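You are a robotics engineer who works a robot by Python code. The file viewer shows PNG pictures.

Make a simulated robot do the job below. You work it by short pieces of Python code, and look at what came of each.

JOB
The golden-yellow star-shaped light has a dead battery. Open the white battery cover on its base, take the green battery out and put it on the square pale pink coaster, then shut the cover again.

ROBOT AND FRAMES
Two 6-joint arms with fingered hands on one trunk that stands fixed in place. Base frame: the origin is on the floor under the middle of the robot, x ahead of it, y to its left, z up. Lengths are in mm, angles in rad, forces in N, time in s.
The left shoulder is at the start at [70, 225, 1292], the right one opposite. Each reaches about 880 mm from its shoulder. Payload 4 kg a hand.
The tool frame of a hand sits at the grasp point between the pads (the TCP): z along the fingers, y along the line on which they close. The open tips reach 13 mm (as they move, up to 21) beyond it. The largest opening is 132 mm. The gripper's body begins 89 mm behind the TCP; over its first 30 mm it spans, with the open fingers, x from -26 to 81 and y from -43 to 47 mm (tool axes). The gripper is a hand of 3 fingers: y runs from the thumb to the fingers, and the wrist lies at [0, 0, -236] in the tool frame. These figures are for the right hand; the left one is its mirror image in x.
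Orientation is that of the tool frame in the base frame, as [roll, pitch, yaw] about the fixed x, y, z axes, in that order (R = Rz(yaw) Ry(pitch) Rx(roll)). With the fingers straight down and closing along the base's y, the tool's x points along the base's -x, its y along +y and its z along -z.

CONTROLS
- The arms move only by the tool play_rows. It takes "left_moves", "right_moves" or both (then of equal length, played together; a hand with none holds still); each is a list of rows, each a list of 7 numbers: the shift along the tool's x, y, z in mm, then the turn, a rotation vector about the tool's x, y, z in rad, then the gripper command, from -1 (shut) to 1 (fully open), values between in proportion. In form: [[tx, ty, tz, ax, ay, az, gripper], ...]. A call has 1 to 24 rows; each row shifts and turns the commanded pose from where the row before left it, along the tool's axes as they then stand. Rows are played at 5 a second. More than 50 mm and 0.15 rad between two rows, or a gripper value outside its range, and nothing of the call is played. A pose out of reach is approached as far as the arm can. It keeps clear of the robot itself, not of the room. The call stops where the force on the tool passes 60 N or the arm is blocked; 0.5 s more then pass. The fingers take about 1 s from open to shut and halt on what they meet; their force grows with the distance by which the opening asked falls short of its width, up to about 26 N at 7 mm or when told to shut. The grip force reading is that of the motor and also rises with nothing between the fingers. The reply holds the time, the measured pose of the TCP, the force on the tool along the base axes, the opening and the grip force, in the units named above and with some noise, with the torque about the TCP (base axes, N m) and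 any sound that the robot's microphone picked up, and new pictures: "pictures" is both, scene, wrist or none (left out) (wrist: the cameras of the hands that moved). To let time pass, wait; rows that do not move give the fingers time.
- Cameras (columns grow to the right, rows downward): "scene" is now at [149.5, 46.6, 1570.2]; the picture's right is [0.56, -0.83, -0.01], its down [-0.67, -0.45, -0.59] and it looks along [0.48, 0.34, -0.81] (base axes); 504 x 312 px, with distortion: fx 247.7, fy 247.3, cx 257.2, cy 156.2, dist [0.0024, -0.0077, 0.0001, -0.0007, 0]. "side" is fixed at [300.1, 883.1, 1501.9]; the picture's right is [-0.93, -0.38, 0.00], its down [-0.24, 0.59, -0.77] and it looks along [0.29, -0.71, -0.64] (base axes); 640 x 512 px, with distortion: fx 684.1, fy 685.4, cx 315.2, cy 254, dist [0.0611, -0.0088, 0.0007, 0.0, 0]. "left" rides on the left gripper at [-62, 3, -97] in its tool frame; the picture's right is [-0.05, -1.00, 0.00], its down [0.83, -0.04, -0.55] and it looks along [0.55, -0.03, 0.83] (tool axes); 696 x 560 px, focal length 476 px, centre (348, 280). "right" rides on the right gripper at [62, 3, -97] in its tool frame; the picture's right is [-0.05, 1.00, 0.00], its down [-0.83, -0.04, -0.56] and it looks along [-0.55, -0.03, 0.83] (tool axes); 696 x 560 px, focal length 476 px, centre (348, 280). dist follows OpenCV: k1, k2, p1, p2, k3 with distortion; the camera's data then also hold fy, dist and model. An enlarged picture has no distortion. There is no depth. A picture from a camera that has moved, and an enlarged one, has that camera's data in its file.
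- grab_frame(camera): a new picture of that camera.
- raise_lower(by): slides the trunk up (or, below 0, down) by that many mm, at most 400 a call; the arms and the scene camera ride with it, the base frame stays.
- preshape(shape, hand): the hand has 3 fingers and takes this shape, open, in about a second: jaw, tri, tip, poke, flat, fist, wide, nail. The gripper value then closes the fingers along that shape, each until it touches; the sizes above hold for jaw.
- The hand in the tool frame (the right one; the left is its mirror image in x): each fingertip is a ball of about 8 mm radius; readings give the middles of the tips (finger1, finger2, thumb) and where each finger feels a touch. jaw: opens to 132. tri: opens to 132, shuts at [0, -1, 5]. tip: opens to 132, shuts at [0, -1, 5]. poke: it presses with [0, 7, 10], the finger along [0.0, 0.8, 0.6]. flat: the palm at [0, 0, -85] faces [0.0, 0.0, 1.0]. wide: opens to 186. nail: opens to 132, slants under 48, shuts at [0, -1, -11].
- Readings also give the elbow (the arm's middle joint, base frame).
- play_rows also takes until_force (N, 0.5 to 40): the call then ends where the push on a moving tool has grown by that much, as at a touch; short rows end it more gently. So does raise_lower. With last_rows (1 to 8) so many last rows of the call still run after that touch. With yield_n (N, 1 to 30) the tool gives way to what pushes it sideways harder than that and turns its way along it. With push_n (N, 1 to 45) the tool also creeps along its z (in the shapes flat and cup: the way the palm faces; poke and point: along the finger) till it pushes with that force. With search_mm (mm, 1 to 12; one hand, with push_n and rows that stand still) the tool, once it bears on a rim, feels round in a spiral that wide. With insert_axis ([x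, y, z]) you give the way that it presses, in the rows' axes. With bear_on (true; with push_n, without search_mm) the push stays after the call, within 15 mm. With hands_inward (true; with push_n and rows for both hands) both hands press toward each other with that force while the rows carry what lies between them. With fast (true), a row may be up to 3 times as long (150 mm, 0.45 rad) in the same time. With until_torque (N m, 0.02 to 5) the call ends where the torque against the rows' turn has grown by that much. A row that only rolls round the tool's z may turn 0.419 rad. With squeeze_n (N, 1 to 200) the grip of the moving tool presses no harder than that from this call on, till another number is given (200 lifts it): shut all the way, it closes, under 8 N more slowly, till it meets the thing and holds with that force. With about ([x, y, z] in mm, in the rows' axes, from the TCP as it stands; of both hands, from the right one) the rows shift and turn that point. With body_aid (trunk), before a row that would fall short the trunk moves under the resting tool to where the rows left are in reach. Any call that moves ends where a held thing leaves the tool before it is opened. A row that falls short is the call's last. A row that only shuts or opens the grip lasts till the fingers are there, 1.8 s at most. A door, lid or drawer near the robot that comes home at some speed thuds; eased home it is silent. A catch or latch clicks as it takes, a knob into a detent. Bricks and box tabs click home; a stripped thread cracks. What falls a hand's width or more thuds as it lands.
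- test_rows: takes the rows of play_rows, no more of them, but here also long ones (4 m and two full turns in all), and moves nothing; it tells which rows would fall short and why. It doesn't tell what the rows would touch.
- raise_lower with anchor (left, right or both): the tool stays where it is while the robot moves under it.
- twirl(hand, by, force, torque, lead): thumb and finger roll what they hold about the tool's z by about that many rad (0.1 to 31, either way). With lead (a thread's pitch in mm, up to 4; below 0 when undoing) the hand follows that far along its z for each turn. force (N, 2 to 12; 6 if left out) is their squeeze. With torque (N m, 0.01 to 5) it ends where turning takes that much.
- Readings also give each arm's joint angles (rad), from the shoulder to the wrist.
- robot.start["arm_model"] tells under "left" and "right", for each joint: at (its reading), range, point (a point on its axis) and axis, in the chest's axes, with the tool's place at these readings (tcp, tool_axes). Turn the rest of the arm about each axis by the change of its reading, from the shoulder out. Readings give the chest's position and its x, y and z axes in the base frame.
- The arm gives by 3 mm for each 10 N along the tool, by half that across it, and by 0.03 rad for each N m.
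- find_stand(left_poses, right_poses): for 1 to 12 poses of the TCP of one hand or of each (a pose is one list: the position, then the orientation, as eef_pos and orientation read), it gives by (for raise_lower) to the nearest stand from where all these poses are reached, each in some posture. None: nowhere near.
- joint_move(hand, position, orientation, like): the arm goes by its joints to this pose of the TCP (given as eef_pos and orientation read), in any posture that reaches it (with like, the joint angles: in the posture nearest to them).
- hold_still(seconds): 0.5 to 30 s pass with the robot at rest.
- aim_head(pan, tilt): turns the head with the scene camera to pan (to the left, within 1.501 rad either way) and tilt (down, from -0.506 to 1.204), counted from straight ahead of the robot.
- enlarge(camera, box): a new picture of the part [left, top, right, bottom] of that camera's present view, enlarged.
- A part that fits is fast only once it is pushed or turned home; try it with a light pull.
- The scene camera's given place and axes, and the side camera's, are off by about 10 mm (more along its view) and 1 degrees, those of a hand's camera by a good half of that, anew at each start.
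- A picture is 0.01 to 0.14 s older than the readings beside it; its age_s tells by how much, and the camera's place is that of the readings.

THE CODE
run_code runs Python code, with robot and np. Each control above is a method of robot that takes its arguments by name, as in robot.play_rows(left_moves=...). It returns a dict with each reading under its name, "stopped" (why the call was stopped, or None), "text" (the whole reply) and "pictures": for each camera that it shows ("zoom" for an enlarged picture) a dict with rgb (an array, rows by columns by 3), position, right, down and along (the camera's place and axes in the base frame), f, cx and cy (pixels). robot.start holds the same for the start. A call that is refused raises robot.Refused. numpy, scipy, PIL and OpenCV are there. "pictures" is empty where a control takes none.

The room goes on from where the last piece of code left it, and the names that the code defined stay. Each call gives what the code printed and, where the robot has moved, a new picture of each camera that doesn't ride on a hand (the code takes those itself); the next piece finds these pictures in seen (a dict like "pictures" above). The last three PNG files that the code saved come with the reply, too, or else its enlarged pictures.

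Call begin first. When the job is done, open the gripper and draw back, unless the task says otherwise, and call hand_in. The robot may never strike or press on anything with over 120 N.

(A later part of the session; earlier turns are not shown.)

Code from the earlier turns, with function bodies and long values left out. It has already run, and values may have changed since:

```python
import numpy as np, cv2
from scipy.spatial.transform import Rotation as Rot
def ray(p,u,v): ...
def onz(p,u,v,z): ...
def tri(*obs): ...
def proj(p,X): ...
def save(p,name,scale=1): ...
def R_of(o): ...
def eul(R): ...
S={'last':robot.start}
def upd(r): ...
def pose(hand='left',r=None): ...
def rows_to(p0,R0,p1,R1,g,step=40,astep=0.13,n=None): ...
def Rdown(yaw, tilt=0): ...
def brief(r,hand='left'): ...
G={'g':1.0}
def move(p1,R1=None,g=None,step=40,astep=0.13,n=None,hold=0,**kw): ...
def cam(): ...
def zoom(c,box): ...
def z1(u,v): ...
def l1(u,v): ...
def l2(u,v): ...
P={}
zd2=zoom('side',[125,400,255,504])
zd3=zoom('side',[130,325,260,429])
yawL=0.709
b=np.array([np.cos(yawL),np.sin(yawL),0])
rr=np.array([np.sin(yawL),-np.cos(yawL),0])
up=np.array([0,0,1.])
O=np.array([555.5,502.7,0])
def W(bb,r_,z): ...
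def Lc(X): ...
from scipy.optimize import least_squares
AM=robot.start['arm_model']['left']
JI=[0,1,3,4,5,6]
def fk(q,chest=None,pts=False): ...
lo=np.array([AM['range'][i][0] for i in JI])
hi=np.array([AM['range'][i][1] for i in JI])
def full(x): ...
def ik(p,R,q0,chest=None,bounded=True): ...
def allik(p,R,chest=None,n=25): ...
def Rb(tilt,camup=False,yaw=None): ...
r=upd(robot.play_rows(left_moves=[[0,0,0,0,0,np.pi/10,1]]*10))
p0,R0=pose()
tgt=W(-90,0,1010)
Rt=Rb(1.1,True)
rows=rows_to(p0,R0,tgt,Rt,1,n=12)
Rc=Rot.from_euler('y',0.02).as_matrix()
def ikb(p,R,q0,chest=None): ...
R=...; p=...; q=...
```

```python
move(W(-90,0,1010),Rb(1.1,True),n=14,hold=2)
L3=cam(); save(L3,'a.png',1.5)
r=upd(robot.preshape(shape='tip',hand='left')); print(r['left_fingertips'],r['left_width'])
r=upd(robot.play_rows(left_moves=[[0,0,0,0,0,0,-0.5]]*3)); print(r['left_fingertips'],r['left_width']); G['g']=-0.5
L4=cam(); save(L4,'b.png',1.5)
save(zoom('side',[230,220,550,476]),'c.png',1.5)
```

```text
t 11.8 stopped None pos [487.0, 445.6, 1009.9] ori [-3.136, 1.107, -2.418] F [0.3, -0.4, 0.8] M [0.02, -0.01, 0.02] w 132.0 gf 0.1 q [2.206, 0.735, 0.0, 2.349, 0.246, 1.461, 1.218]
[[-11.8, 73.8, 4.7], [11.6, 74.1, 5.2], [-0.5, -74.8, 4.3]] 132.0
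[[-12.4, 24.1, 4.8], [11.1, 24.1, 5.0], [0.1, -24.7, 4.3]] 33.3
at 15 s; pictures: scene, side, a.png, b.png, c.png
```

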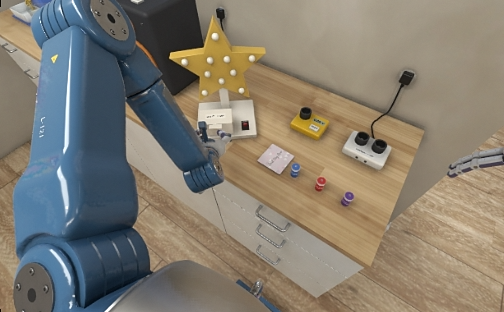

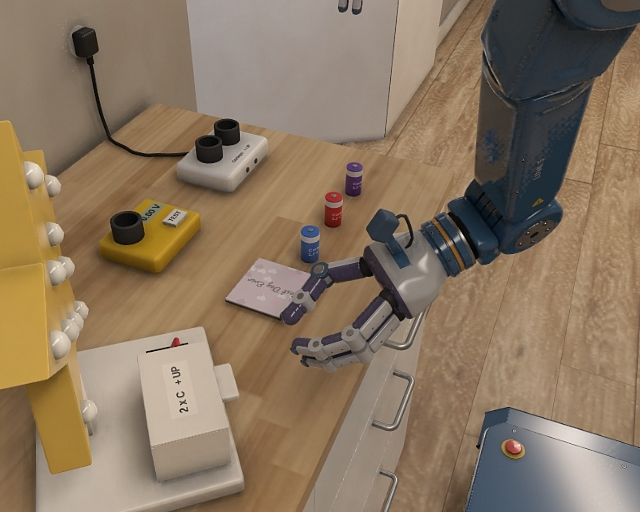

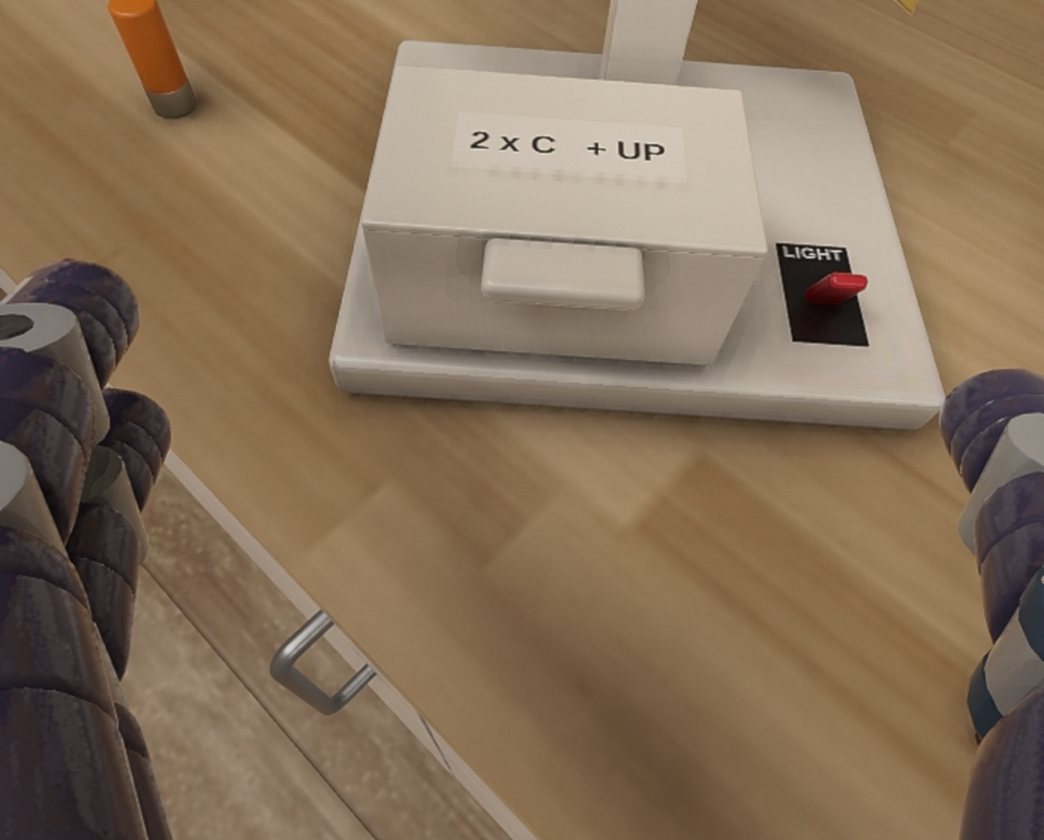

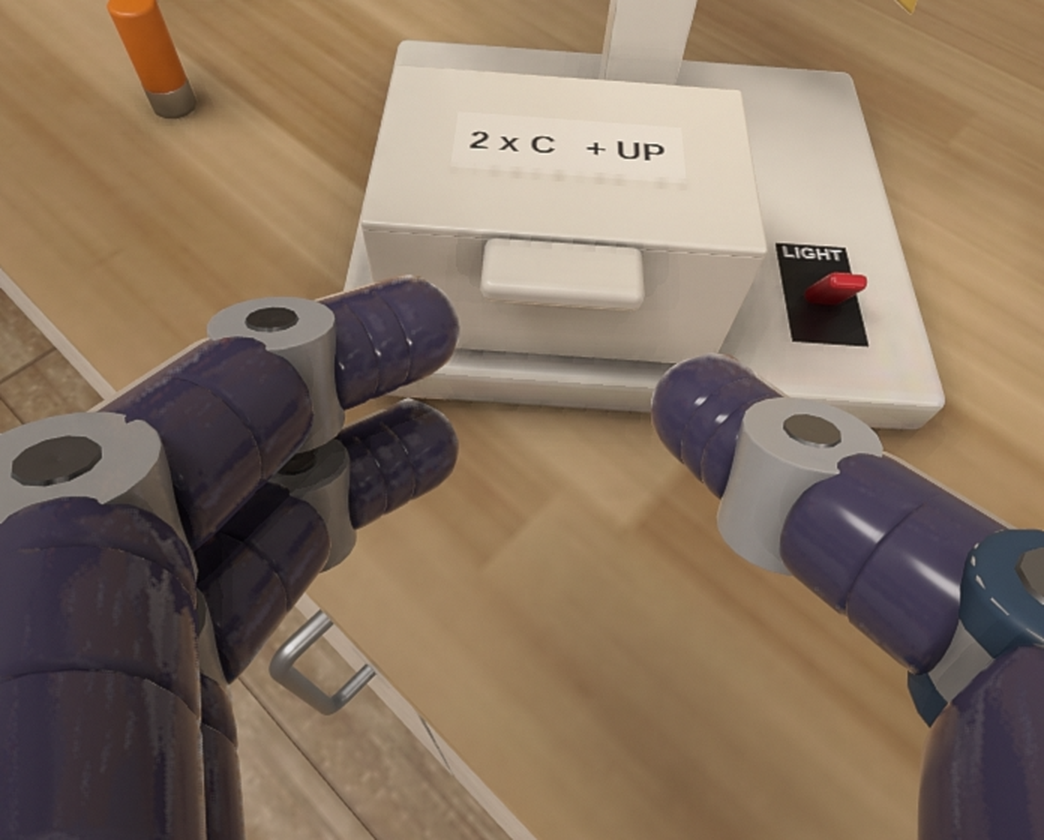

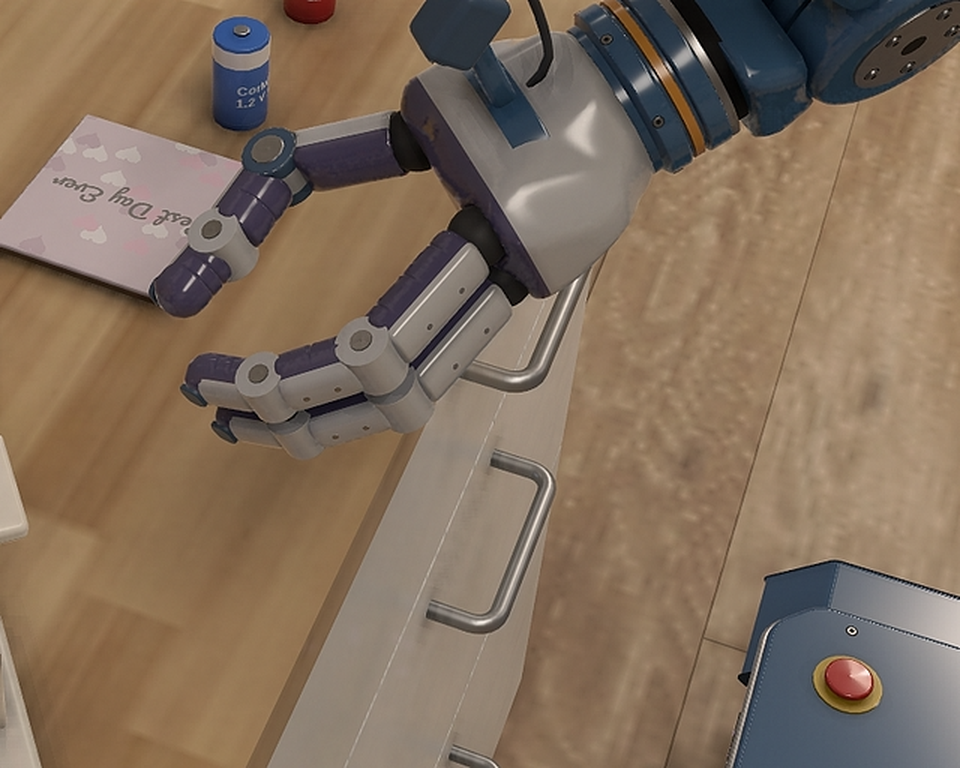

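```python
r=upd(robot.preshape(shape='poke',hand='left')); print(r['left_fingertips'],r['left_width']); G['g']=1
L5=cam(); save(L5,'b.png',1.5)
save(zoom('side',[230,220,550,476]),'c.png',1.5)
def l3(u,v): return (L3,u/1.5,v/1.5)
OBS={'top FR':[z1(256,339),l2(583,553),l3(767,250)],'top FL':[z1(928,343),l2(859,565),l3(362,222)],'top BR':[z1(307,635),l2(571,664),l3(741,91)],'top BL':[z1(904,632),l2(816,673),l3(397,66)],
'bot FR':[z1(325,160),l2(577,470),l3(713,365)],'bot FL':[z1(905,166),l2(812,478),l3(389,343)],
'sw FR':[z1(33,213),l2(454,485),l3(869,346)],'sw FL':[z1(177,214),l2(510,487),l3(793,341)],'sw BL':[z1(212,401),l2(508,558),l3(776,243)],'sw BR':[z1(78,401),l2(455,556),l3(846,247)],
'star R':[l1(177,686),l2(427,727),l3(913,14)],'coaster':[l1(105,162),l2(413,211)],'star L':[l1(545,683),l2(793,740)]}
for n,o in OBS.items():
    X,e=tri(*o);print(n,Lc(X),e)
```

```text
[[-12.2, 16.9, -17.7], [11.7, 16.4, -17.5], [-0.2, 27.9, -14.1]] 0.0
top FR [ -9.62  58.31 971.76] [4.9, 1.1, 5.3]
top FL [ -3.33 -52.91 966.88] [4.3, 2.8, 7.0]
top BR [ 58.99  59.23 971.26] [5.1, 1.6, 6.4]
top BL [ 64.24 -51.72 968.41] [4.5, 3.2, 7.7]
bot FR [-12.    57.74 920.79] [5.5, 1.2, 5.5]
bot FL [ -4.72 -51.96 912.18] [5.4, 2.1, 7.4]
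sw FR [  0.95 113.99 918.57] [5.0, 1.2, 4.8]
sw FL [  2.03  87.94 917.5 ] [5.4, 1.1, 5.2]
sw BL [ 47.79  88.51 917.52] [5.5, 1.1, 5.9]
sw BR [ 47.19 115.02 917.96] [5.3, 1.0, 5.5]
star R [107.47 125.96 972.36] [5.1, 2.0, 6.6]
coaster [-115.89  132.44  884.33] [0.0, 0.0]
star L [123.35 -59.32 966.19] [0.1, 0.1]
at 17 s; pictures: scene, side, b.png, c.png
```

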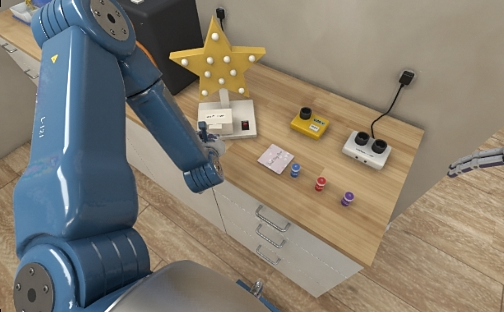

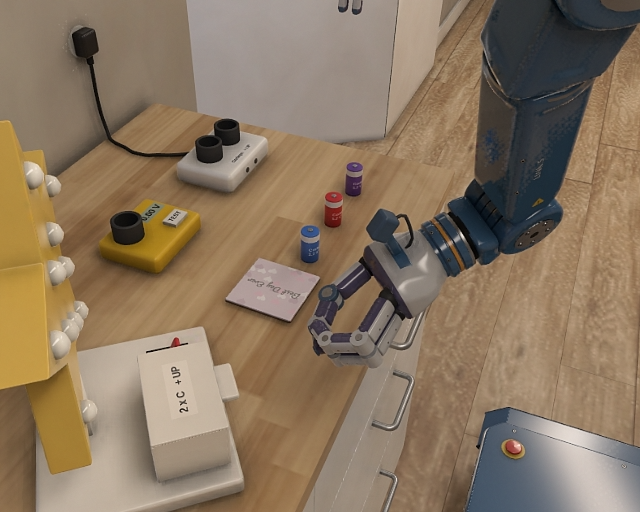

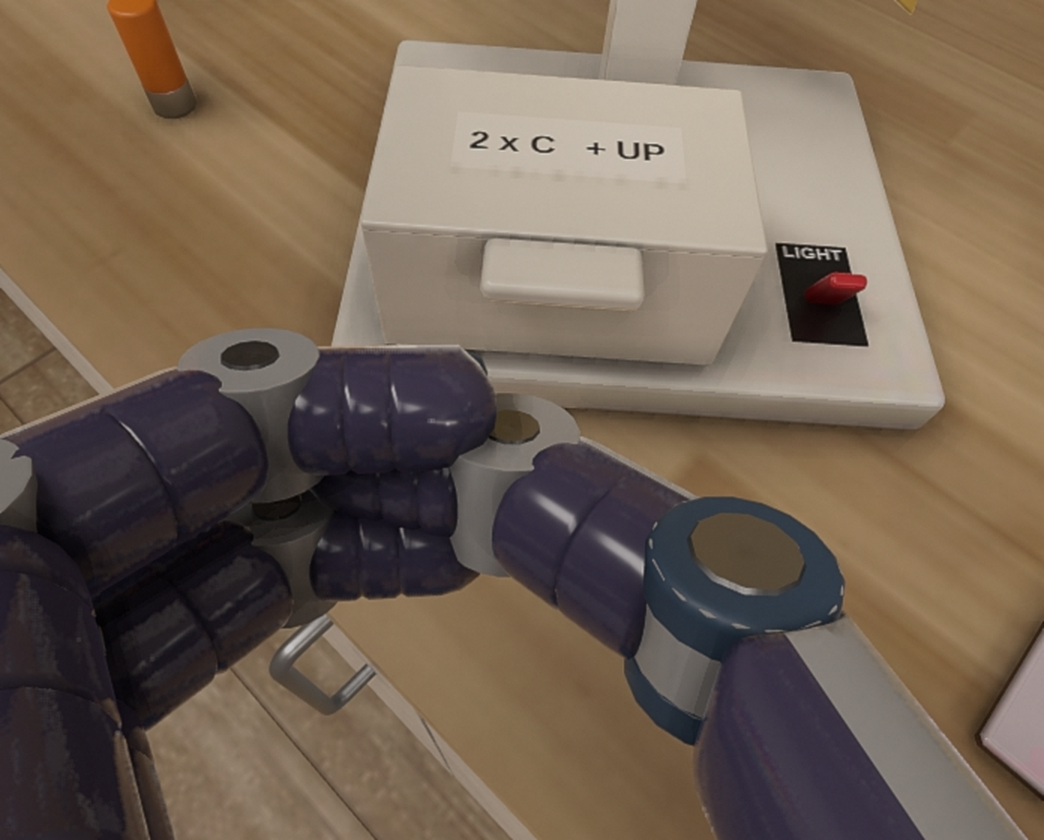

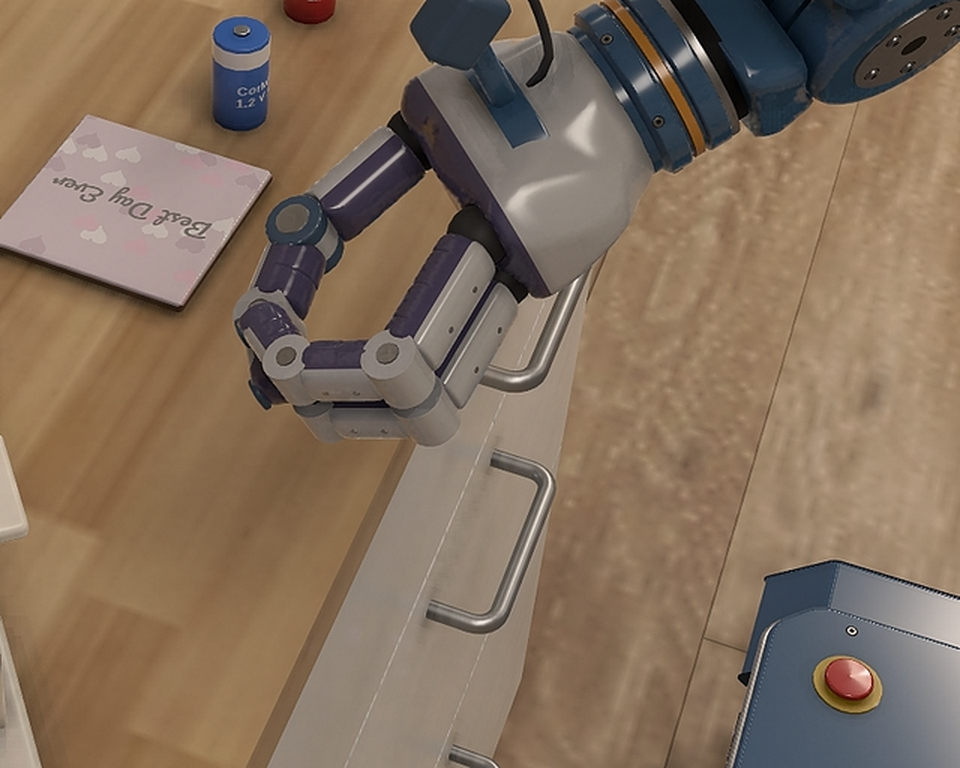

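```python
r=upd(robot.preshape(shape='jaw',hand='left')); print(r['left_fingertips'],r['left_width'])
r=upd(robot.play_rows(left_moves=[[0,0,0,0,0,0,1]]*2)); print(r['left_fingertips'],r['left_width']); G['g']=1
def corr(p,x):
    # x: shift (camera axes) and rotation (camera axes)
    Rm=np.c_[p['right'],p['down'],p['along']]
    U,_,Vt=np.linalg.svd(Rm);Rm=U@Vt
    q=dict(p);q['position']=np.array(p['position'])+Rm@x[:3]
    R2=Rm@Rot.from_rotvec(x[3:6]).as_matrix()
    q['right'],q['down'],q['along']=R2.T
    return q
p0,R0=pose()
Lnow=cam()
Rm=np.c_[Lnow['right'],Lnow['down'],Lnow['along']]
camT={'position':R0.T@(Lnow['position']-p0),'right':R0.T@Lnow['right'],'down':R0.T@Lnow['down'],'along':R0.T@Lnow['along'],'f':Lnow['f'],'cx':348,'cy':280}
print(camT)
tips=[([-12.4,24.1,4.8],(412,327)),([11.1,24.1,5.0],(417,441)),([0.1,-24.7,4.3],(700,402))]
for X,uv in tips: print(proj(camT,X)*1.5,uv)
names=list(OBS)
def res(x,usetips=True):
    out=[]
    for i,n in enumerate(names):
        X=x[6+3*i:9+3*i]
        for p,u,v in OBS[n]:
            out+=list((proj(corr(p,x[:6]),X)-[u,v])*475.5/p['f'])
    if usetips:
        for X,uv in tips: out+=list((proj(corr(camT,x[:6]),X)-np.array(uv)/1.5)/4)
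    out+=list(x[:3]/6)+list(x[3:6]/0.012)
    return np.array(out)
x0=np.r_[np.zeros(6),np.concatenate([tri(*OBS[n])[0] for n in names])]
for ut in [False,True]:
    s=least_squares(res,x0,args=(ut,),x_scale='jac');print(s.x[:3],s.x[3:6]*57.3,np.sqrt(np.mean(s.fun**2)))
    for i,n in enumerate(names): print('  ',n,Lc(s.x[6+3*i:9+3*i]))
    for X,uv in tips: print(proj(corr(camT,s.x[:6]),X)*1.5,uv)
CX=s.x[:6]
```

```text
[[-12.4, 71.6, 6.2], [12.3, 72.7, 5.8], [-0.2, -69.3, 7.4]] 130.8
[[-12.0, 74.0, 5.2], [12.0, 74.0, 5.4], [-0.1, -74.4, 4.0]] 130.8
{'position': array([-62.77,   4.19, -96.92]), 'right': array([-0.05, -1.  , -0.  ]), 'down': array([ 0.83, -0.04, -0.55]), 'along': array([ 0.55, -0.03,  0.83]), 'f': 475.5, 'cx': 348, 'cy': 280}
[378.09 321.71] (412, 327)
[386.46 442.73] (417, 441)
[673.8  403.72] (700, 402)
[-4.03 -0.35  0.83] [ 0.4  -0.23 -0.12] 0.23060884347960842
   top FR [ -0.97  62.41 960.51]
   top FL [ -0.78 -52.37 961.87]
   top BR [ 68.67  62.75 961.84]
   top BL [ 67.06 -50.94 963.94]
   bot FR [ -2.56  62.2  905.22]
   bot FL [ -0.02 -51.98 903.17]
   sw FR [ 11.56 121.9  902.6 ]
   sw FL [ 12.44  94.2  901.72]
   sw BL [ 59.67  94.28 903.  ]
   sw BR [ 59.39 122.34 903.24]
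   star R [119.35 132.27 962.89]
   coaster [-117.93  137.8   883.91]
   star L [122.81 -54.26 962.07]
[406.18 328.14] (412, 327)
[411.57 449.65] (417, 441)
[702.09 411.07] (700, 402)
[-4.19  0.51 -1.98] [ 0.54 -0.19 -0.09] 0.2980653092839271
   top FR [ -2.47  62.46 962.76]
   top FL [ -2.17 -52.43 964.07]
   top BR [ 66.94  62.78 964.32]
   top BL [ 65.6  -50.93 966.27]
   bot FR [ -4.2   62.18 907.64]
   bot FL [ -1.72 -51.94 905.77]
   sw FR [  9.81 121.83 905.11]
   sw FL [ 10.73  94.16 904.21]
   sw BL [ 57.78  94.21 905.65]
   sw BR [ 57.42 122.2  905.96]
   star R [116.84 131.98 965.83]
   coaster [-119.57  137.69  886.74]
   star L [121.16 -54.13 964.37]
[409.6  327.01] (412, 327)
[414.47 446.11] (417, 441)
[698.38 408.04] (700, 402)
at 18 s; pictures: scene, side
```

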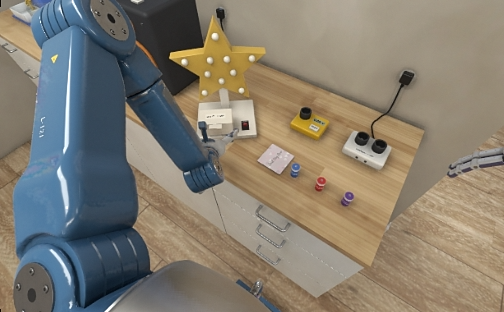

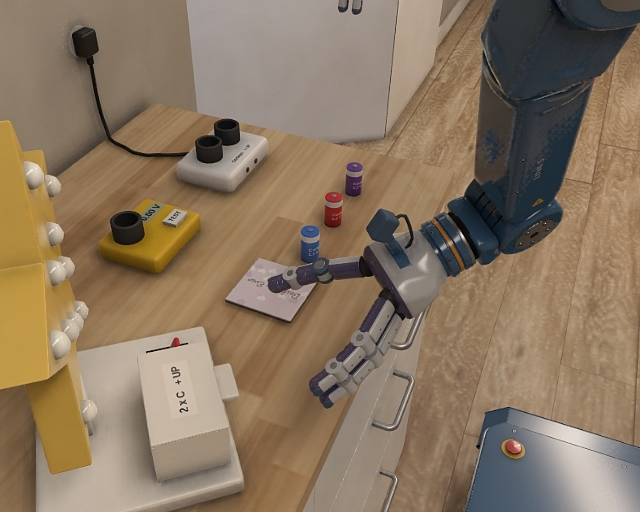

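```python
CX=np.array([-4.1,0.2,-0.8,0.48/57.3,-0.21/57.3,-0.1/57.3])
def C(p): return corr(p,CX)
def ctri(*obs): return tri(*[(C(p),u,v) for p,u,v in obs])
T={n:ctri(*o)[0] for n,o in OBS.items()}
O=(T['top FR']+T['top FL'])/2; O[2]=0
d=T['top FR']-T['top FL']+T['top BR']-T['top BL']+T['bot FR']-T['bot FL']; yawL=np.arctan2(d[1],d[0])+np.pi/2
b=np.array([np.cos(yawL),np.sin(yawL),0]); rr=np.array([np.sin(yawL),-np.cos(yawL),0])
print(O,yawL)
for n in T: print(n,Lc(T[n]))
def onplane(p,u,v,n,X0):
    o,d=ray(p,u,v); return o+d*((X0-o)@n)/(d@n)
for o in [l3(562,242),z1(595,332),l2(722,555)]:
    print('junction',Lc(onplane(C(o[0]),o[1],o[2],b,O)))
for o in [l3(562,304),z1(595,228),l2(728,512)]:
    print('front bottom',[Lc(onplane(C(o[0]),o[1],o[2],b,O+b*k)) for k in (-16,-18,-20)])
for o in [l3(562,286),z1(595,250),l2(728,524)]:
    print('front top',[Lc(onplane(C(o[0]),o[1],o[2],b,O+b*k)) for k in (-16,-18,-20)])
# side camera, relative measure on the plane of the top
for uv in [(52,224),(560,120),(618,306),(735,286),(800,515),(682,540)]:
    print(uv,Lc(onz(zd3,uv[0]/1.5,uv[1]/1.5,962)))
```

```text
[557.46 497.72   0.  ] 0.7043790578158545
top FR [  0.09  57.38 961.97]
top FL [ -0.09 -57.38 963.3 ]
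top BR [ 69.69  57.41 963.3 ]
top BL [ 67.78 -56.32 965.33]
bot FR [ -1.5   57.12 906.75]
bot FL [  0.6  -57.15 904.45]
sw FR [ 12.73 116.69 904.24]
sw FL [ 13.59  89.04 903.21]
sw BL [ 60.72  88.91 904.53]
sw BR [ 60.52 116.94 904.77]
star R [120.32 126.5  964.6 ]
coaster [-116.45  133.19  885.56]
star L [123.31 -59.81 963.52]
junction [  0.    -1.07 959.85]
junction [  0.     0.26 960.08]
junction [  0.    -0.9  960.62]
front bottom [array([-16.  ,  -0.11, 951.85]), array([-18.  ,  -0.32, 954.27]), array([-20.  ,  -0.52, 956.69])]
front bottom [array([-16.  ,   0.23, 951.68]), array([-18.  ,  -0.09, 954.64]), array([-20.  ,  -0.41, 957.61])]
front bottom [array([-16.  ,  -2.35, 951.8 ]), array([-18.  ,  -1.41, 954.19]), array([-20.  ,  -0.48, 956.58])]
front top [array([-16.  ,  -0.84, 959.5 ]), array([-18.  ,  -1.04, 961.8 ]), array([-20.  ,  -1.23, 964.1 ])]
front top [array([-16.  ,  -0.29, 958.32]), array([-18.  ,  -0.6 , 961.21]), array([-20.  ,  -0.92, 964.1 ])]
front top [array([-16.  ,  -0.62, 959.36]), array([-18.  ,   0.3 , 961.67]), array([-20.  ,   1.22, 963.98])]
(52, 224) [ 78.3   61.23 962.  ]
(560, 120) [  5.97  58.59 962.  ]
(618, 306) [  5.2   21.16 962.  ]
(735, 286) [-11.11  19.66 962.  ]
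(800, 515) [-10.45 -22.61 962.  ]
(682, 540) [  5.45 -21.79 962.  ]
at 18 s; pictures: none, as the robot has not moved
```

```python
def gw(w): return w/66.-1
r=upd(robot.play_rows(left_moves=[[0,0,0,0,0,0,gw(90)]]*3)); G['g']=gw(90); print(r['left_fingertips'])
TH=np.array(r['left_fingertips'][2])
def thumb():
    p,R=pose(); return Lc(p+R@np.array(S['last']['left_fingertips'][2]))
def tcp_for(bb,r_,z,tilt,off=None):
    R=Rb(tilt,True); return W(bb,r_,z)-R@(TH if off is None else off),R
p,R=tcp_for(-60,0,940,1.22)
print(robot.test_rows(left_moves=rows_to(*pose(),p,R,G['g']))['text'])
move(p,R,step=20,hold=1)
p,R=tcp_for(-33,0,939,1.22)
move(p,R,step=10,hold=3); print(thumb())
L6=cam(); save(L6,'a.png',1.5)
save(zoom('side',[120,300,380,508]),'c.png',1.5)
```

```text
[[-11.8, 51.9, 4.8], [11.8, 52.1, 5.1], [0.2, -53.9, 4.1]]
every row is in reach
left fingertips at the last pose, as now bent (base frame): [[448.0, 542.0, 951.0], [441.0, 537.0, 929.0], [512.0, 458.0, 940.0]]
t 21.9 stopped None pos [473.8, 497.5, 942.4] ori [-3.138, 1.218, -2.435] F [-0.2, 0.2, 0.0] M [-0.03, 0.0, 0.0] w 87.4 gf 0.0 q [1.878, 0.798, 0.0, 2.128, 0.002, 1.562, 1.354]
t 23.1 stopped None pos [493.9, 515.4, 939.7] ori [-3.138, 1.218, -2.435] F [0.3, -0.5, 0.0] M [0.02, -0.02, 0.0] w 87.4 gf 0.0 q [1.895, 0.808, 0.0, 2.051, 0.0, 1.473, 1.339]
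[-33.27  -0.72 938.16]
at 23 s; pictures: scene, side, a.png, c.png
```

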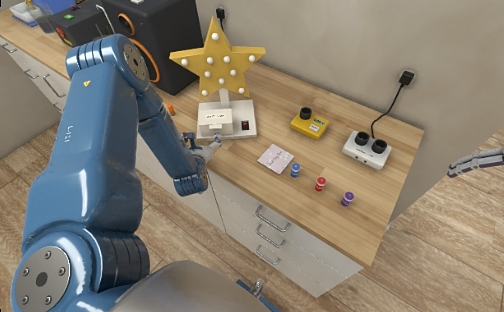

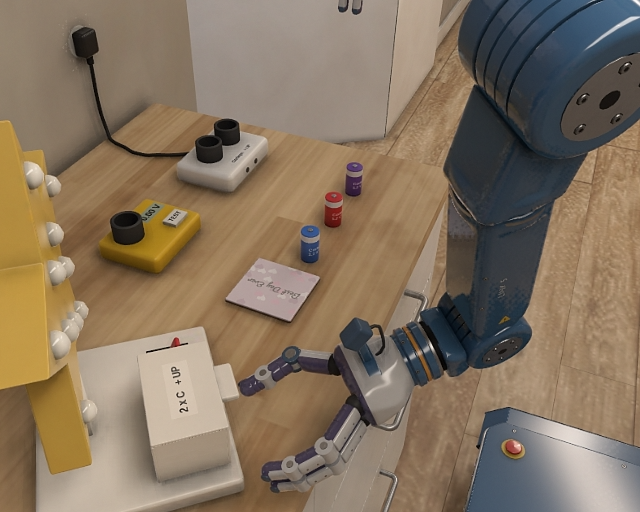

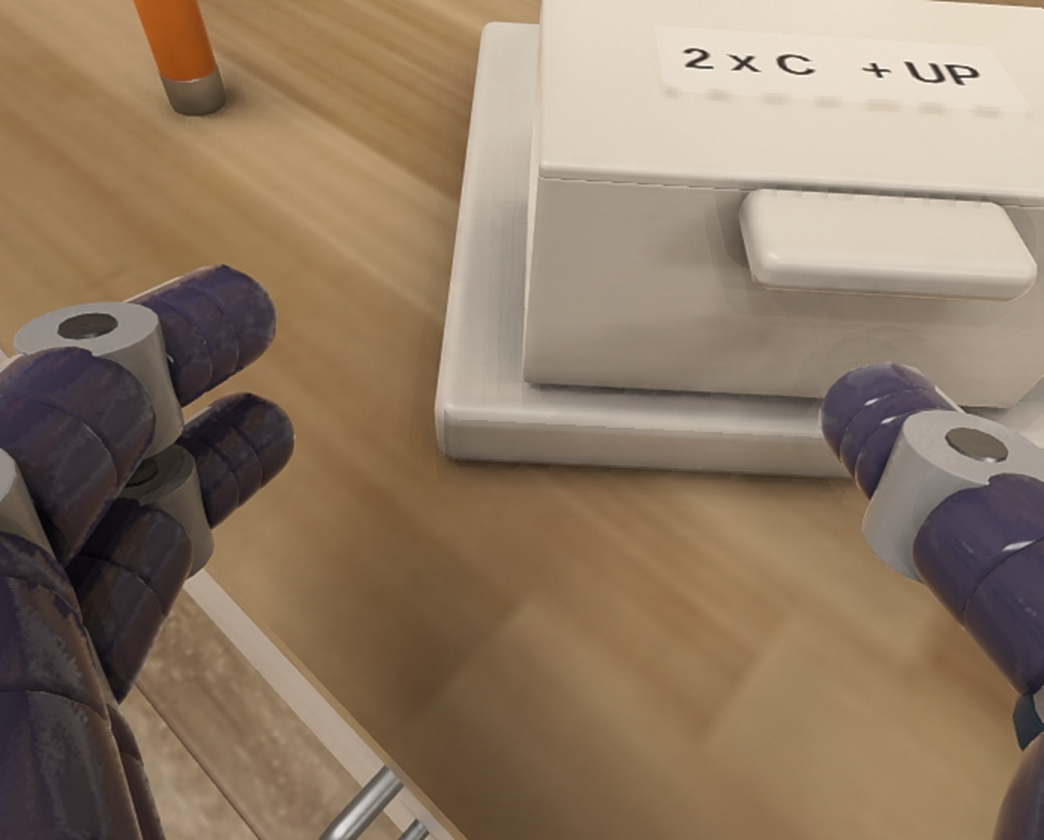

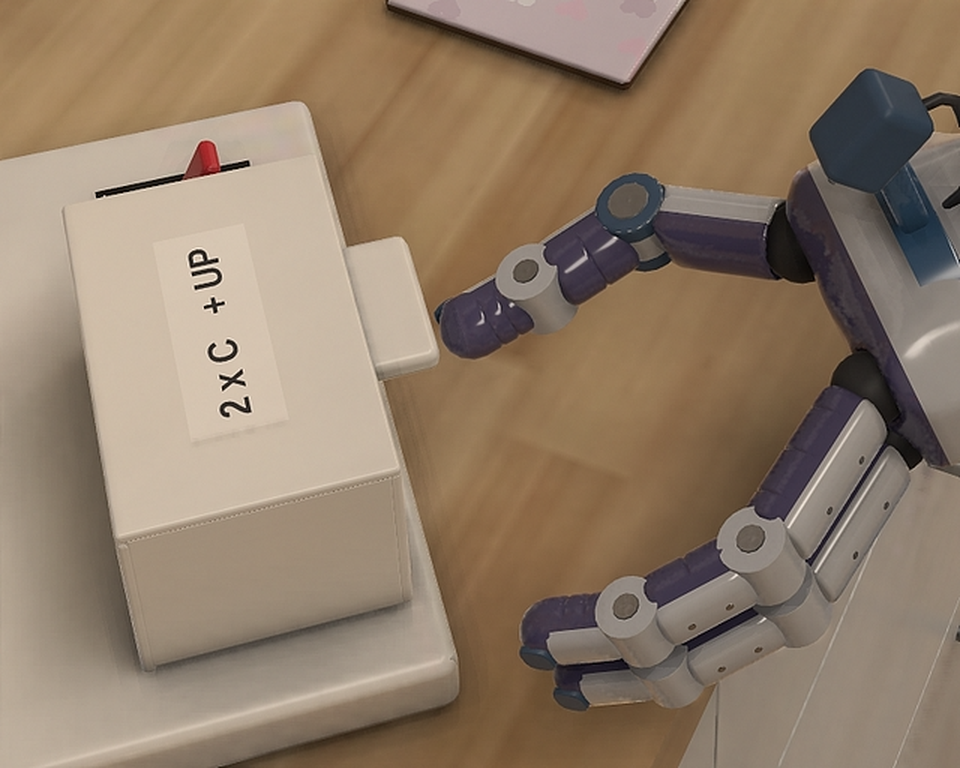

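```python
p,R=tcp_for(-11,0,939,1.22)
r=move(p,R,step=4,hold=2,until_force=2); print(thumb()); print([l for l in r['text'].split('\n') if 'touch' in l or 'sound' in l])
H=np.array([68.5,961.])
def arc(th,loc=(-11,944)):
    x,y=np.array(loc)-H; t=np.radians(th)
    return H+np.array([x*np.cos(t)+y*np.sin(t),-x*np.sin(t)+y*np.cos(t)])
def path(poses,g=None,hold=0,**kw):
    p,R=pose();rows=[]
    g=G['g'] if g is None else g; G['g']=g
    for p1,R1 in poses:
        rows+=rows_to(p,R,p1,R1,g);p,R=p1,R1
    rows+=[[0,0,0,0,0,0,float(g)]]*hold
    r=upd(robot.play_rows(left_moves=rows,**kw));brief(r)
    for k in r:
        if 'touch' in k or 'sound' in k or 'heard' in k or 'mean' in k: print('   ',k,r[k])
    return r
if not r['stopped']:
    for ths in [(-2,-1,0,1,2),(3,4,5,6),(8,10,12,14)]:
        r=path([tcp_for(arc(t)[0],0,arc(t)[1],1.22) for t in ths],hold=3,until_force=8); print(thumb())
        if r['stopped']: break
    print(r['text'])
L7=cam(); save(L7,'a.png',1.5)
save(zoom('side',[120,300,380,508]),'c.png',1.5)
```

```text
t 25.1 stopped stopped in row 8 (left hand): the force on the tool changed by as much as was asked; the commanded pose now lies on the row's line, as far along as the tool got pos [512.8, 525.8, 941.3] ori [3.141, 1.225, -2.442] F [0.3, -0.7, -0.9] M [0.02, 0.02, -0.01] w 87.4 gf 0.1 q [1.902, 0.798, 0.0, 1.993, 0.01, 1.419, 1.337]
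[-12.29   3.6  939.71]
[]
at 25 s; pictures: scene, side, a.png, c.png
```

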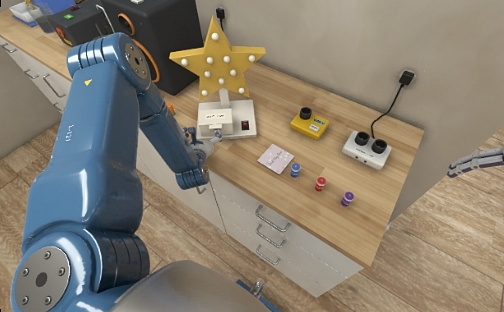

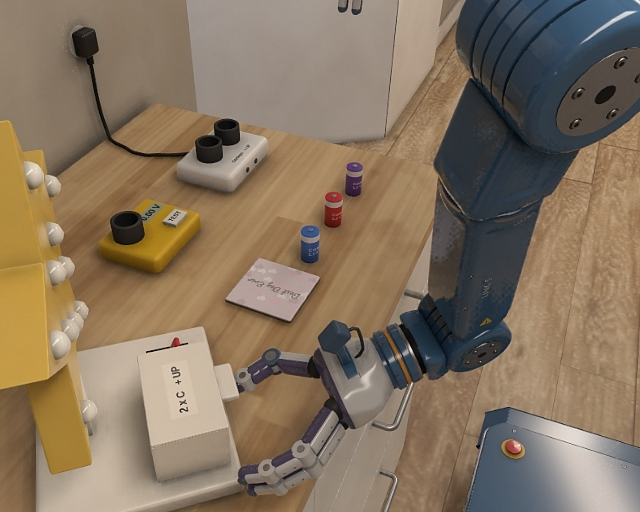

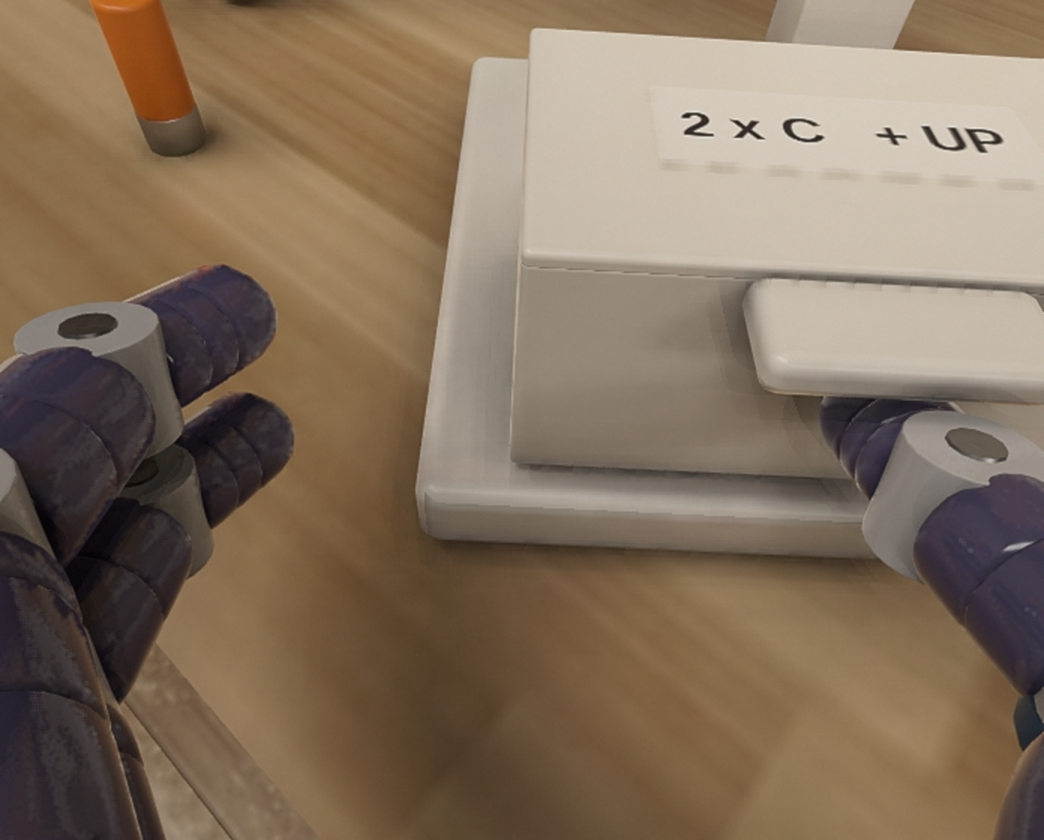

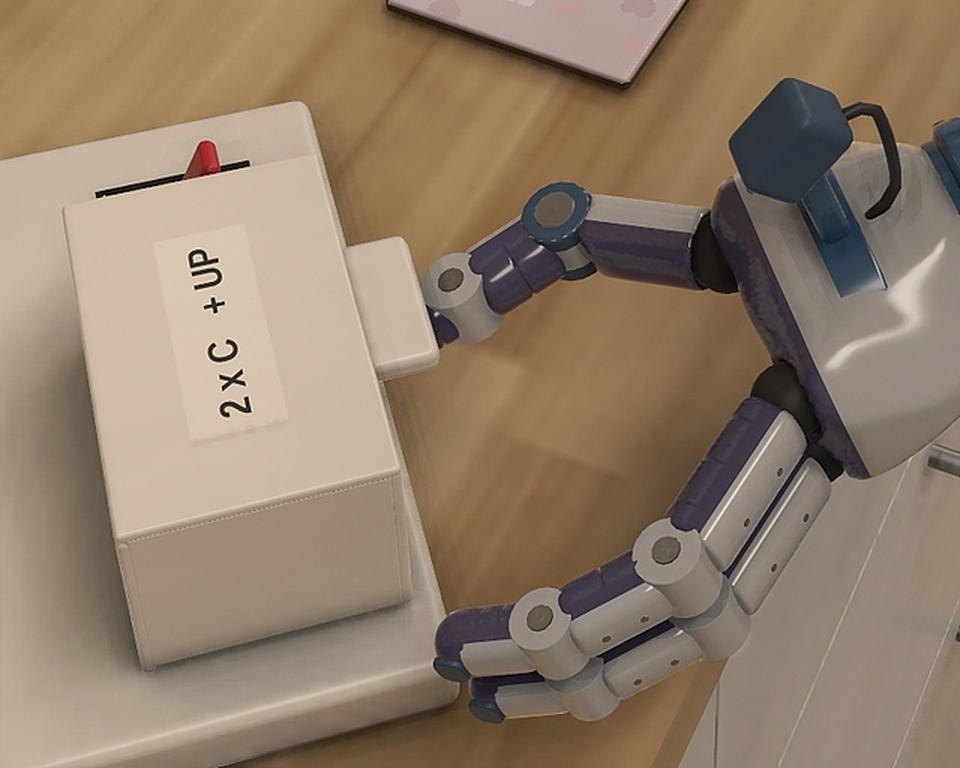

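```python
LOC=(-12,944)
for ths in [(-2,-1,0,1),(2,3,4,5,6),(8,10,12,14)]:
    r=path([tcp_for(arc(t,LOC)[0],1,arc(t,LOC)[1],1.22) for t in ths],hold=3,until_force=8); print(thumb())
    if r['stopped']: break
print(r['text'])
L7=cam(); save(L7,'a.png',1.5)
save(zoom('side',[120,300,380,508]),'c.png',1.5)
```

```text
t 26.9 stopped None pos [510.6, 527.3, 947.6] ori [3.142, 1.227, -2.437] F [-2.1, -1.0, -0.6] M [0.05, 0.05, -0.1] w 90.0 gf 0.2 q [1.929, 0.826, 0.0, 2.011, -0.002, 1.419, 1.307]
    left_mean force [-2.54, -1.54, -0.65]
    left_touch [None, None, [-5.6, -59.1, 10.2]]
    right_mean force [0.18, 0.02, 0.16]
[-12.77   1.02 946.04]
t 28.7 stopped None pos [509.1, 527.4, 954.5] ori [-3.138, 1.216, -2.435] F [-1.8, -2.1, -1.3] M [0.02, 0.05, -0.12] w 90.1 gf 0.1 q [1.969, 0.871, 0.0, 2.032, -0.019, 1.403, 1.26]
    left_mean force [-1.71, -1.5, -0.48]
    left_touch [None, None, [-6.0, -59.5, 12.0]]
    right_mean force [0.0, -0.01, -0.09]
[-13.92  -0.02 952.96]
t 30.5 stopped None pos [510.9, 526.4, 964.4] ori [3.132, 1.222, -2.444] F [-1.5, -0.8, -0.5] M [-0.01, 0.0, -0.11] w 89.1 gf 0.0 q [2.014, 0.897, 0.0, 2.056, -0.016, 1.405, 1.215]
    left_mean force [-1.41, -0.99, 0.21]
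    left_touch [None, None, [-6.7, -58.7, 9.9]]
    right_mean force [0.02, -0.32, -0.06]
[-13.01   1.88 962.63]
clock: 30.5
left_eef_pos: [510.9, 526.4, 964.4]
left_orientation: [3.132, 1.222, -2.444]
left_wrist_force: [-1.5, -0.8, -0.5]
left_mean force: [-1.41, -0.99, 0.21]
left_moment: [-0.01, 0.0, -0.11]
left_width: 89.1
left_finger_force: 0.0
left_shape: jaw
left_fingertips: [[-11.8, 51.9, 4.8], [11.8, 52.1, 5.1], [0.2, -53.9, 4.1]]
left_touch: [-, -, [-6.7, -58.7, 9.9]]
left_joint angles: [2.014, 0.897, 0.0, 2.056, -0.016, 1.405, 1.215]
left_elbow: [266.1, 475.2, 1350.4]
right_eef_pos: [660.3, -224.9, 1112.9]
right_orientation: [-3.14, -0.001, 3.141]
right_wrist_force: [0.2, -0.2, 0.3]
right_mean force: [0.02, -0.32, -0.06]
right_moment: [-0.02, 0.02, 0.0]
right_width: 131.8
right_finger_force: 0.1
right_shape: jaw
right_fingertips: [[12.2, 73.8, 5.3], [-12.3, 74.2, 4.7], [-0.6, -74.8, 3.9]]
right_joint angles: [2.267, 0.0, 0.0, 1.157, 0.0, -1.091, -1.571]
right_elbow: [338.7, -226.7, 1479.3]
left joints allow a turn about the tool's z of: [4.189, -1.745]
trunk travel left (down, up): [-825.0, 15.0]
chest position: [24.3, -0.4, 1291.0]
chest axes: [[0.9998, 0.0, -0.0188], [0.0, 1.0, 0.0001], [0.0188, -0.0001, 0.9998]]
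head pan, tilt: [0.595, 0.927]
at 31 s; pictures: scene, side, a.png, c.png
```

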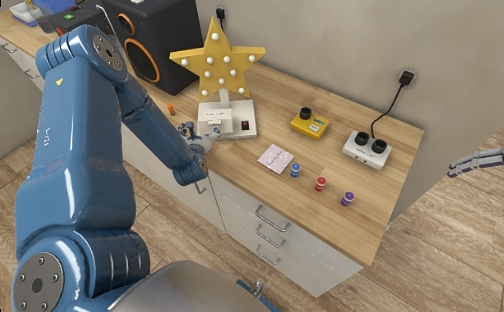

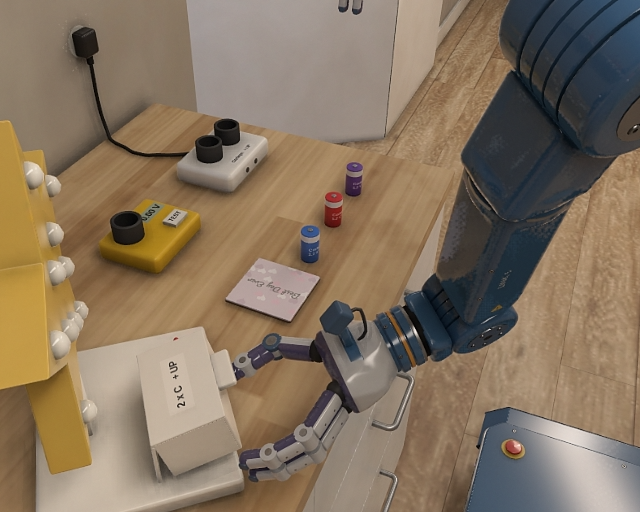

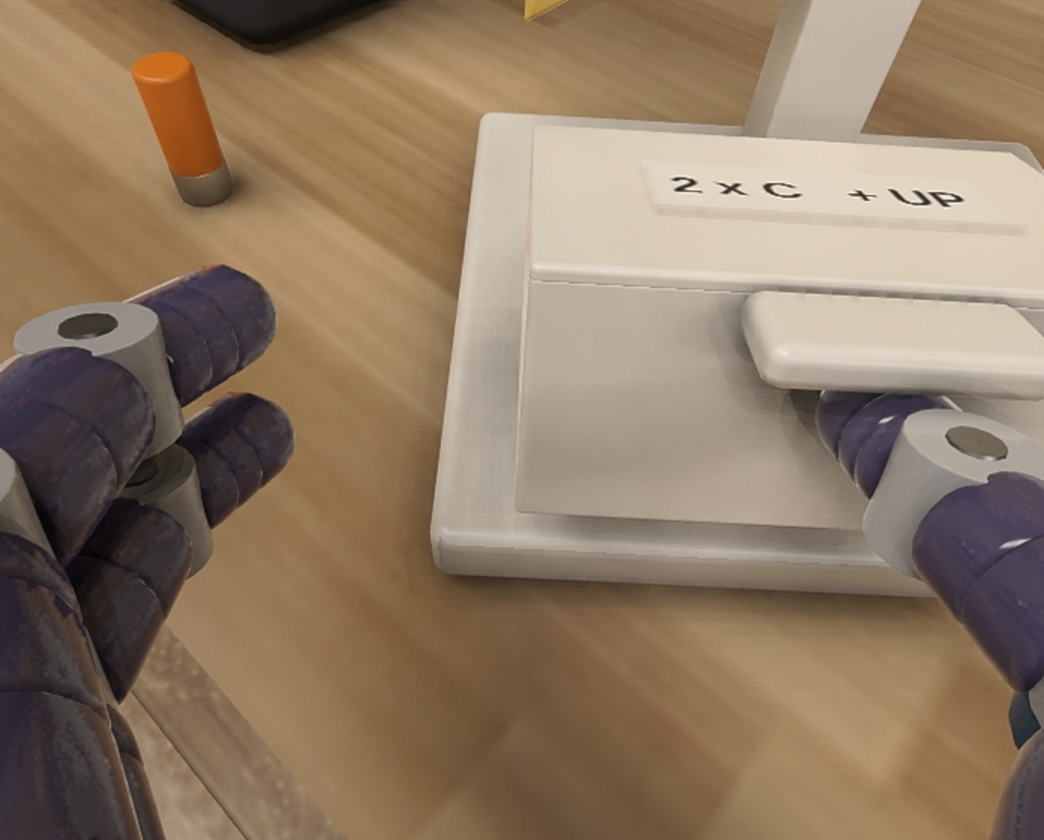

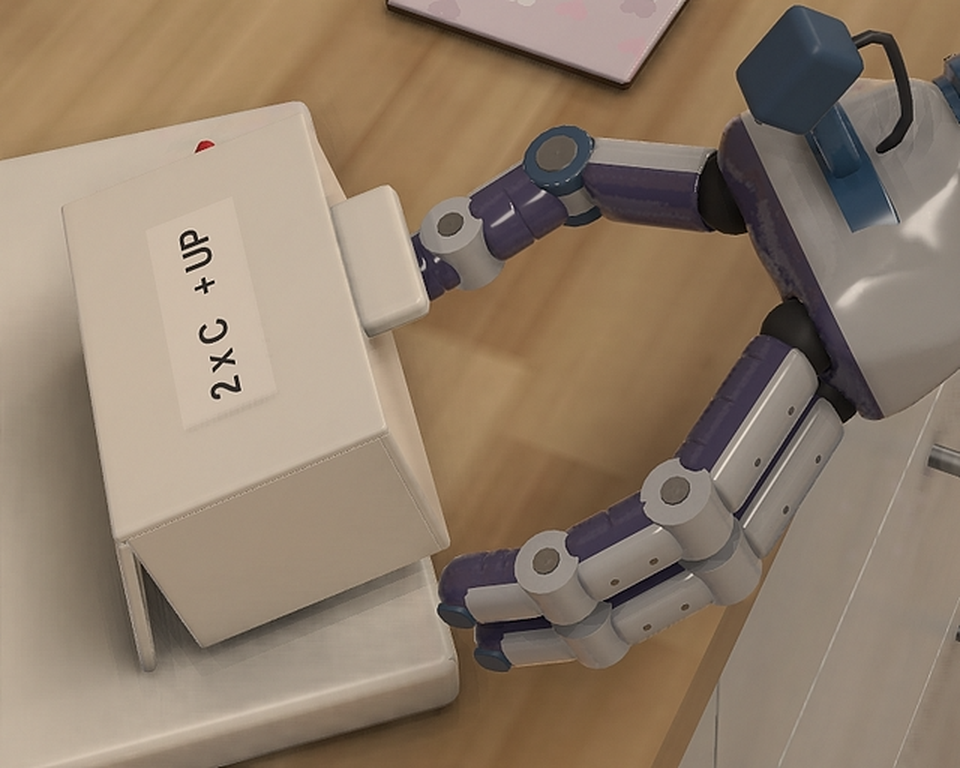

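```python
LOC=(-13,944)
def tl(t): return 1.22-max(0,t-30)/85*0.37
def at(t,loc=None): 
    a=arc(t,loc or LOC); return tcp_for(a[0],1,a[1],tl(t))
for ths in [range(16,31,2),range(32,47,2)]:
    r=path([at(t) for t in ths],hold=2,until_force=6); print(thumb())
    if r['stopped']: break
save(zoom('side',[100,260,380,484]),'b.png',1.5)
if not r['stopped']:
    r=path([at(t,(-14,944)) for t in (44,42,40,38)],hold=3,until_force=6); print(thumb())
L7=cam(); save(L7,'a.png',1.5)
save(zoom('side',[100,260,380,484]),'c.png',1.5)
```

```text
t 32.7 stopped None pos [512.0, 530.6, 989.5] ori [3.138, 1.222, -2.434] F [-0.1, 0.1, -0.8] M [0.04, 0.01, 0.03] w 89.2 gf 0.0 q [2.147, 1.035, 0.0, 2.107, -0.052, 1.374, 1.052]
    left_mean force [-0.07, -0.18, -0.55]
    left_touch [None, None, [-7.5, -54.6, 6.1]]
    right_mean force [-0.2, 0.06, -0.24]
[ -9.21  -0.62 987.84]
t 35.5 stopped None pos [520.2, 534.0, 1009.8] ori [-3.138, 1.152, -2.432] F [-0.3, -0.7, 0.0] M [0.02, 0.02, 0.0] w 89.2 gf 0.1 q [2.361, 1.234, 0.0, 2.133, -0.007, 1.244, 0.766]
    left_mean force [-0.16, -0.21, -0.5]
    left_touch [None, None, [-8.2, -55.0, 7.4]]
    right_mean force [-0.01, -0.23, 0.1]
[  -1.13    2.12 1008.03]
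t 37.1 stopped None pos [514.9, 531.8, 1001.5] ori [-3.134, 1.179, -2.427] F [-0.2, 0.5, -0.6] M [-0.02, -0.02, 0.0] w 89.2 gf 0.0 q [2.271, 1.161, 0.0, 2.129, -0.042, 1.297, 0.888]
    left_mean force [-0.28, -0.34, 0.03]
    right_mean force [0.14, -0.04, -0.26]
[ -6.48   0.37 999.91]
at 37 s; pictures: scene, side, b.png, a.png, c.png
```

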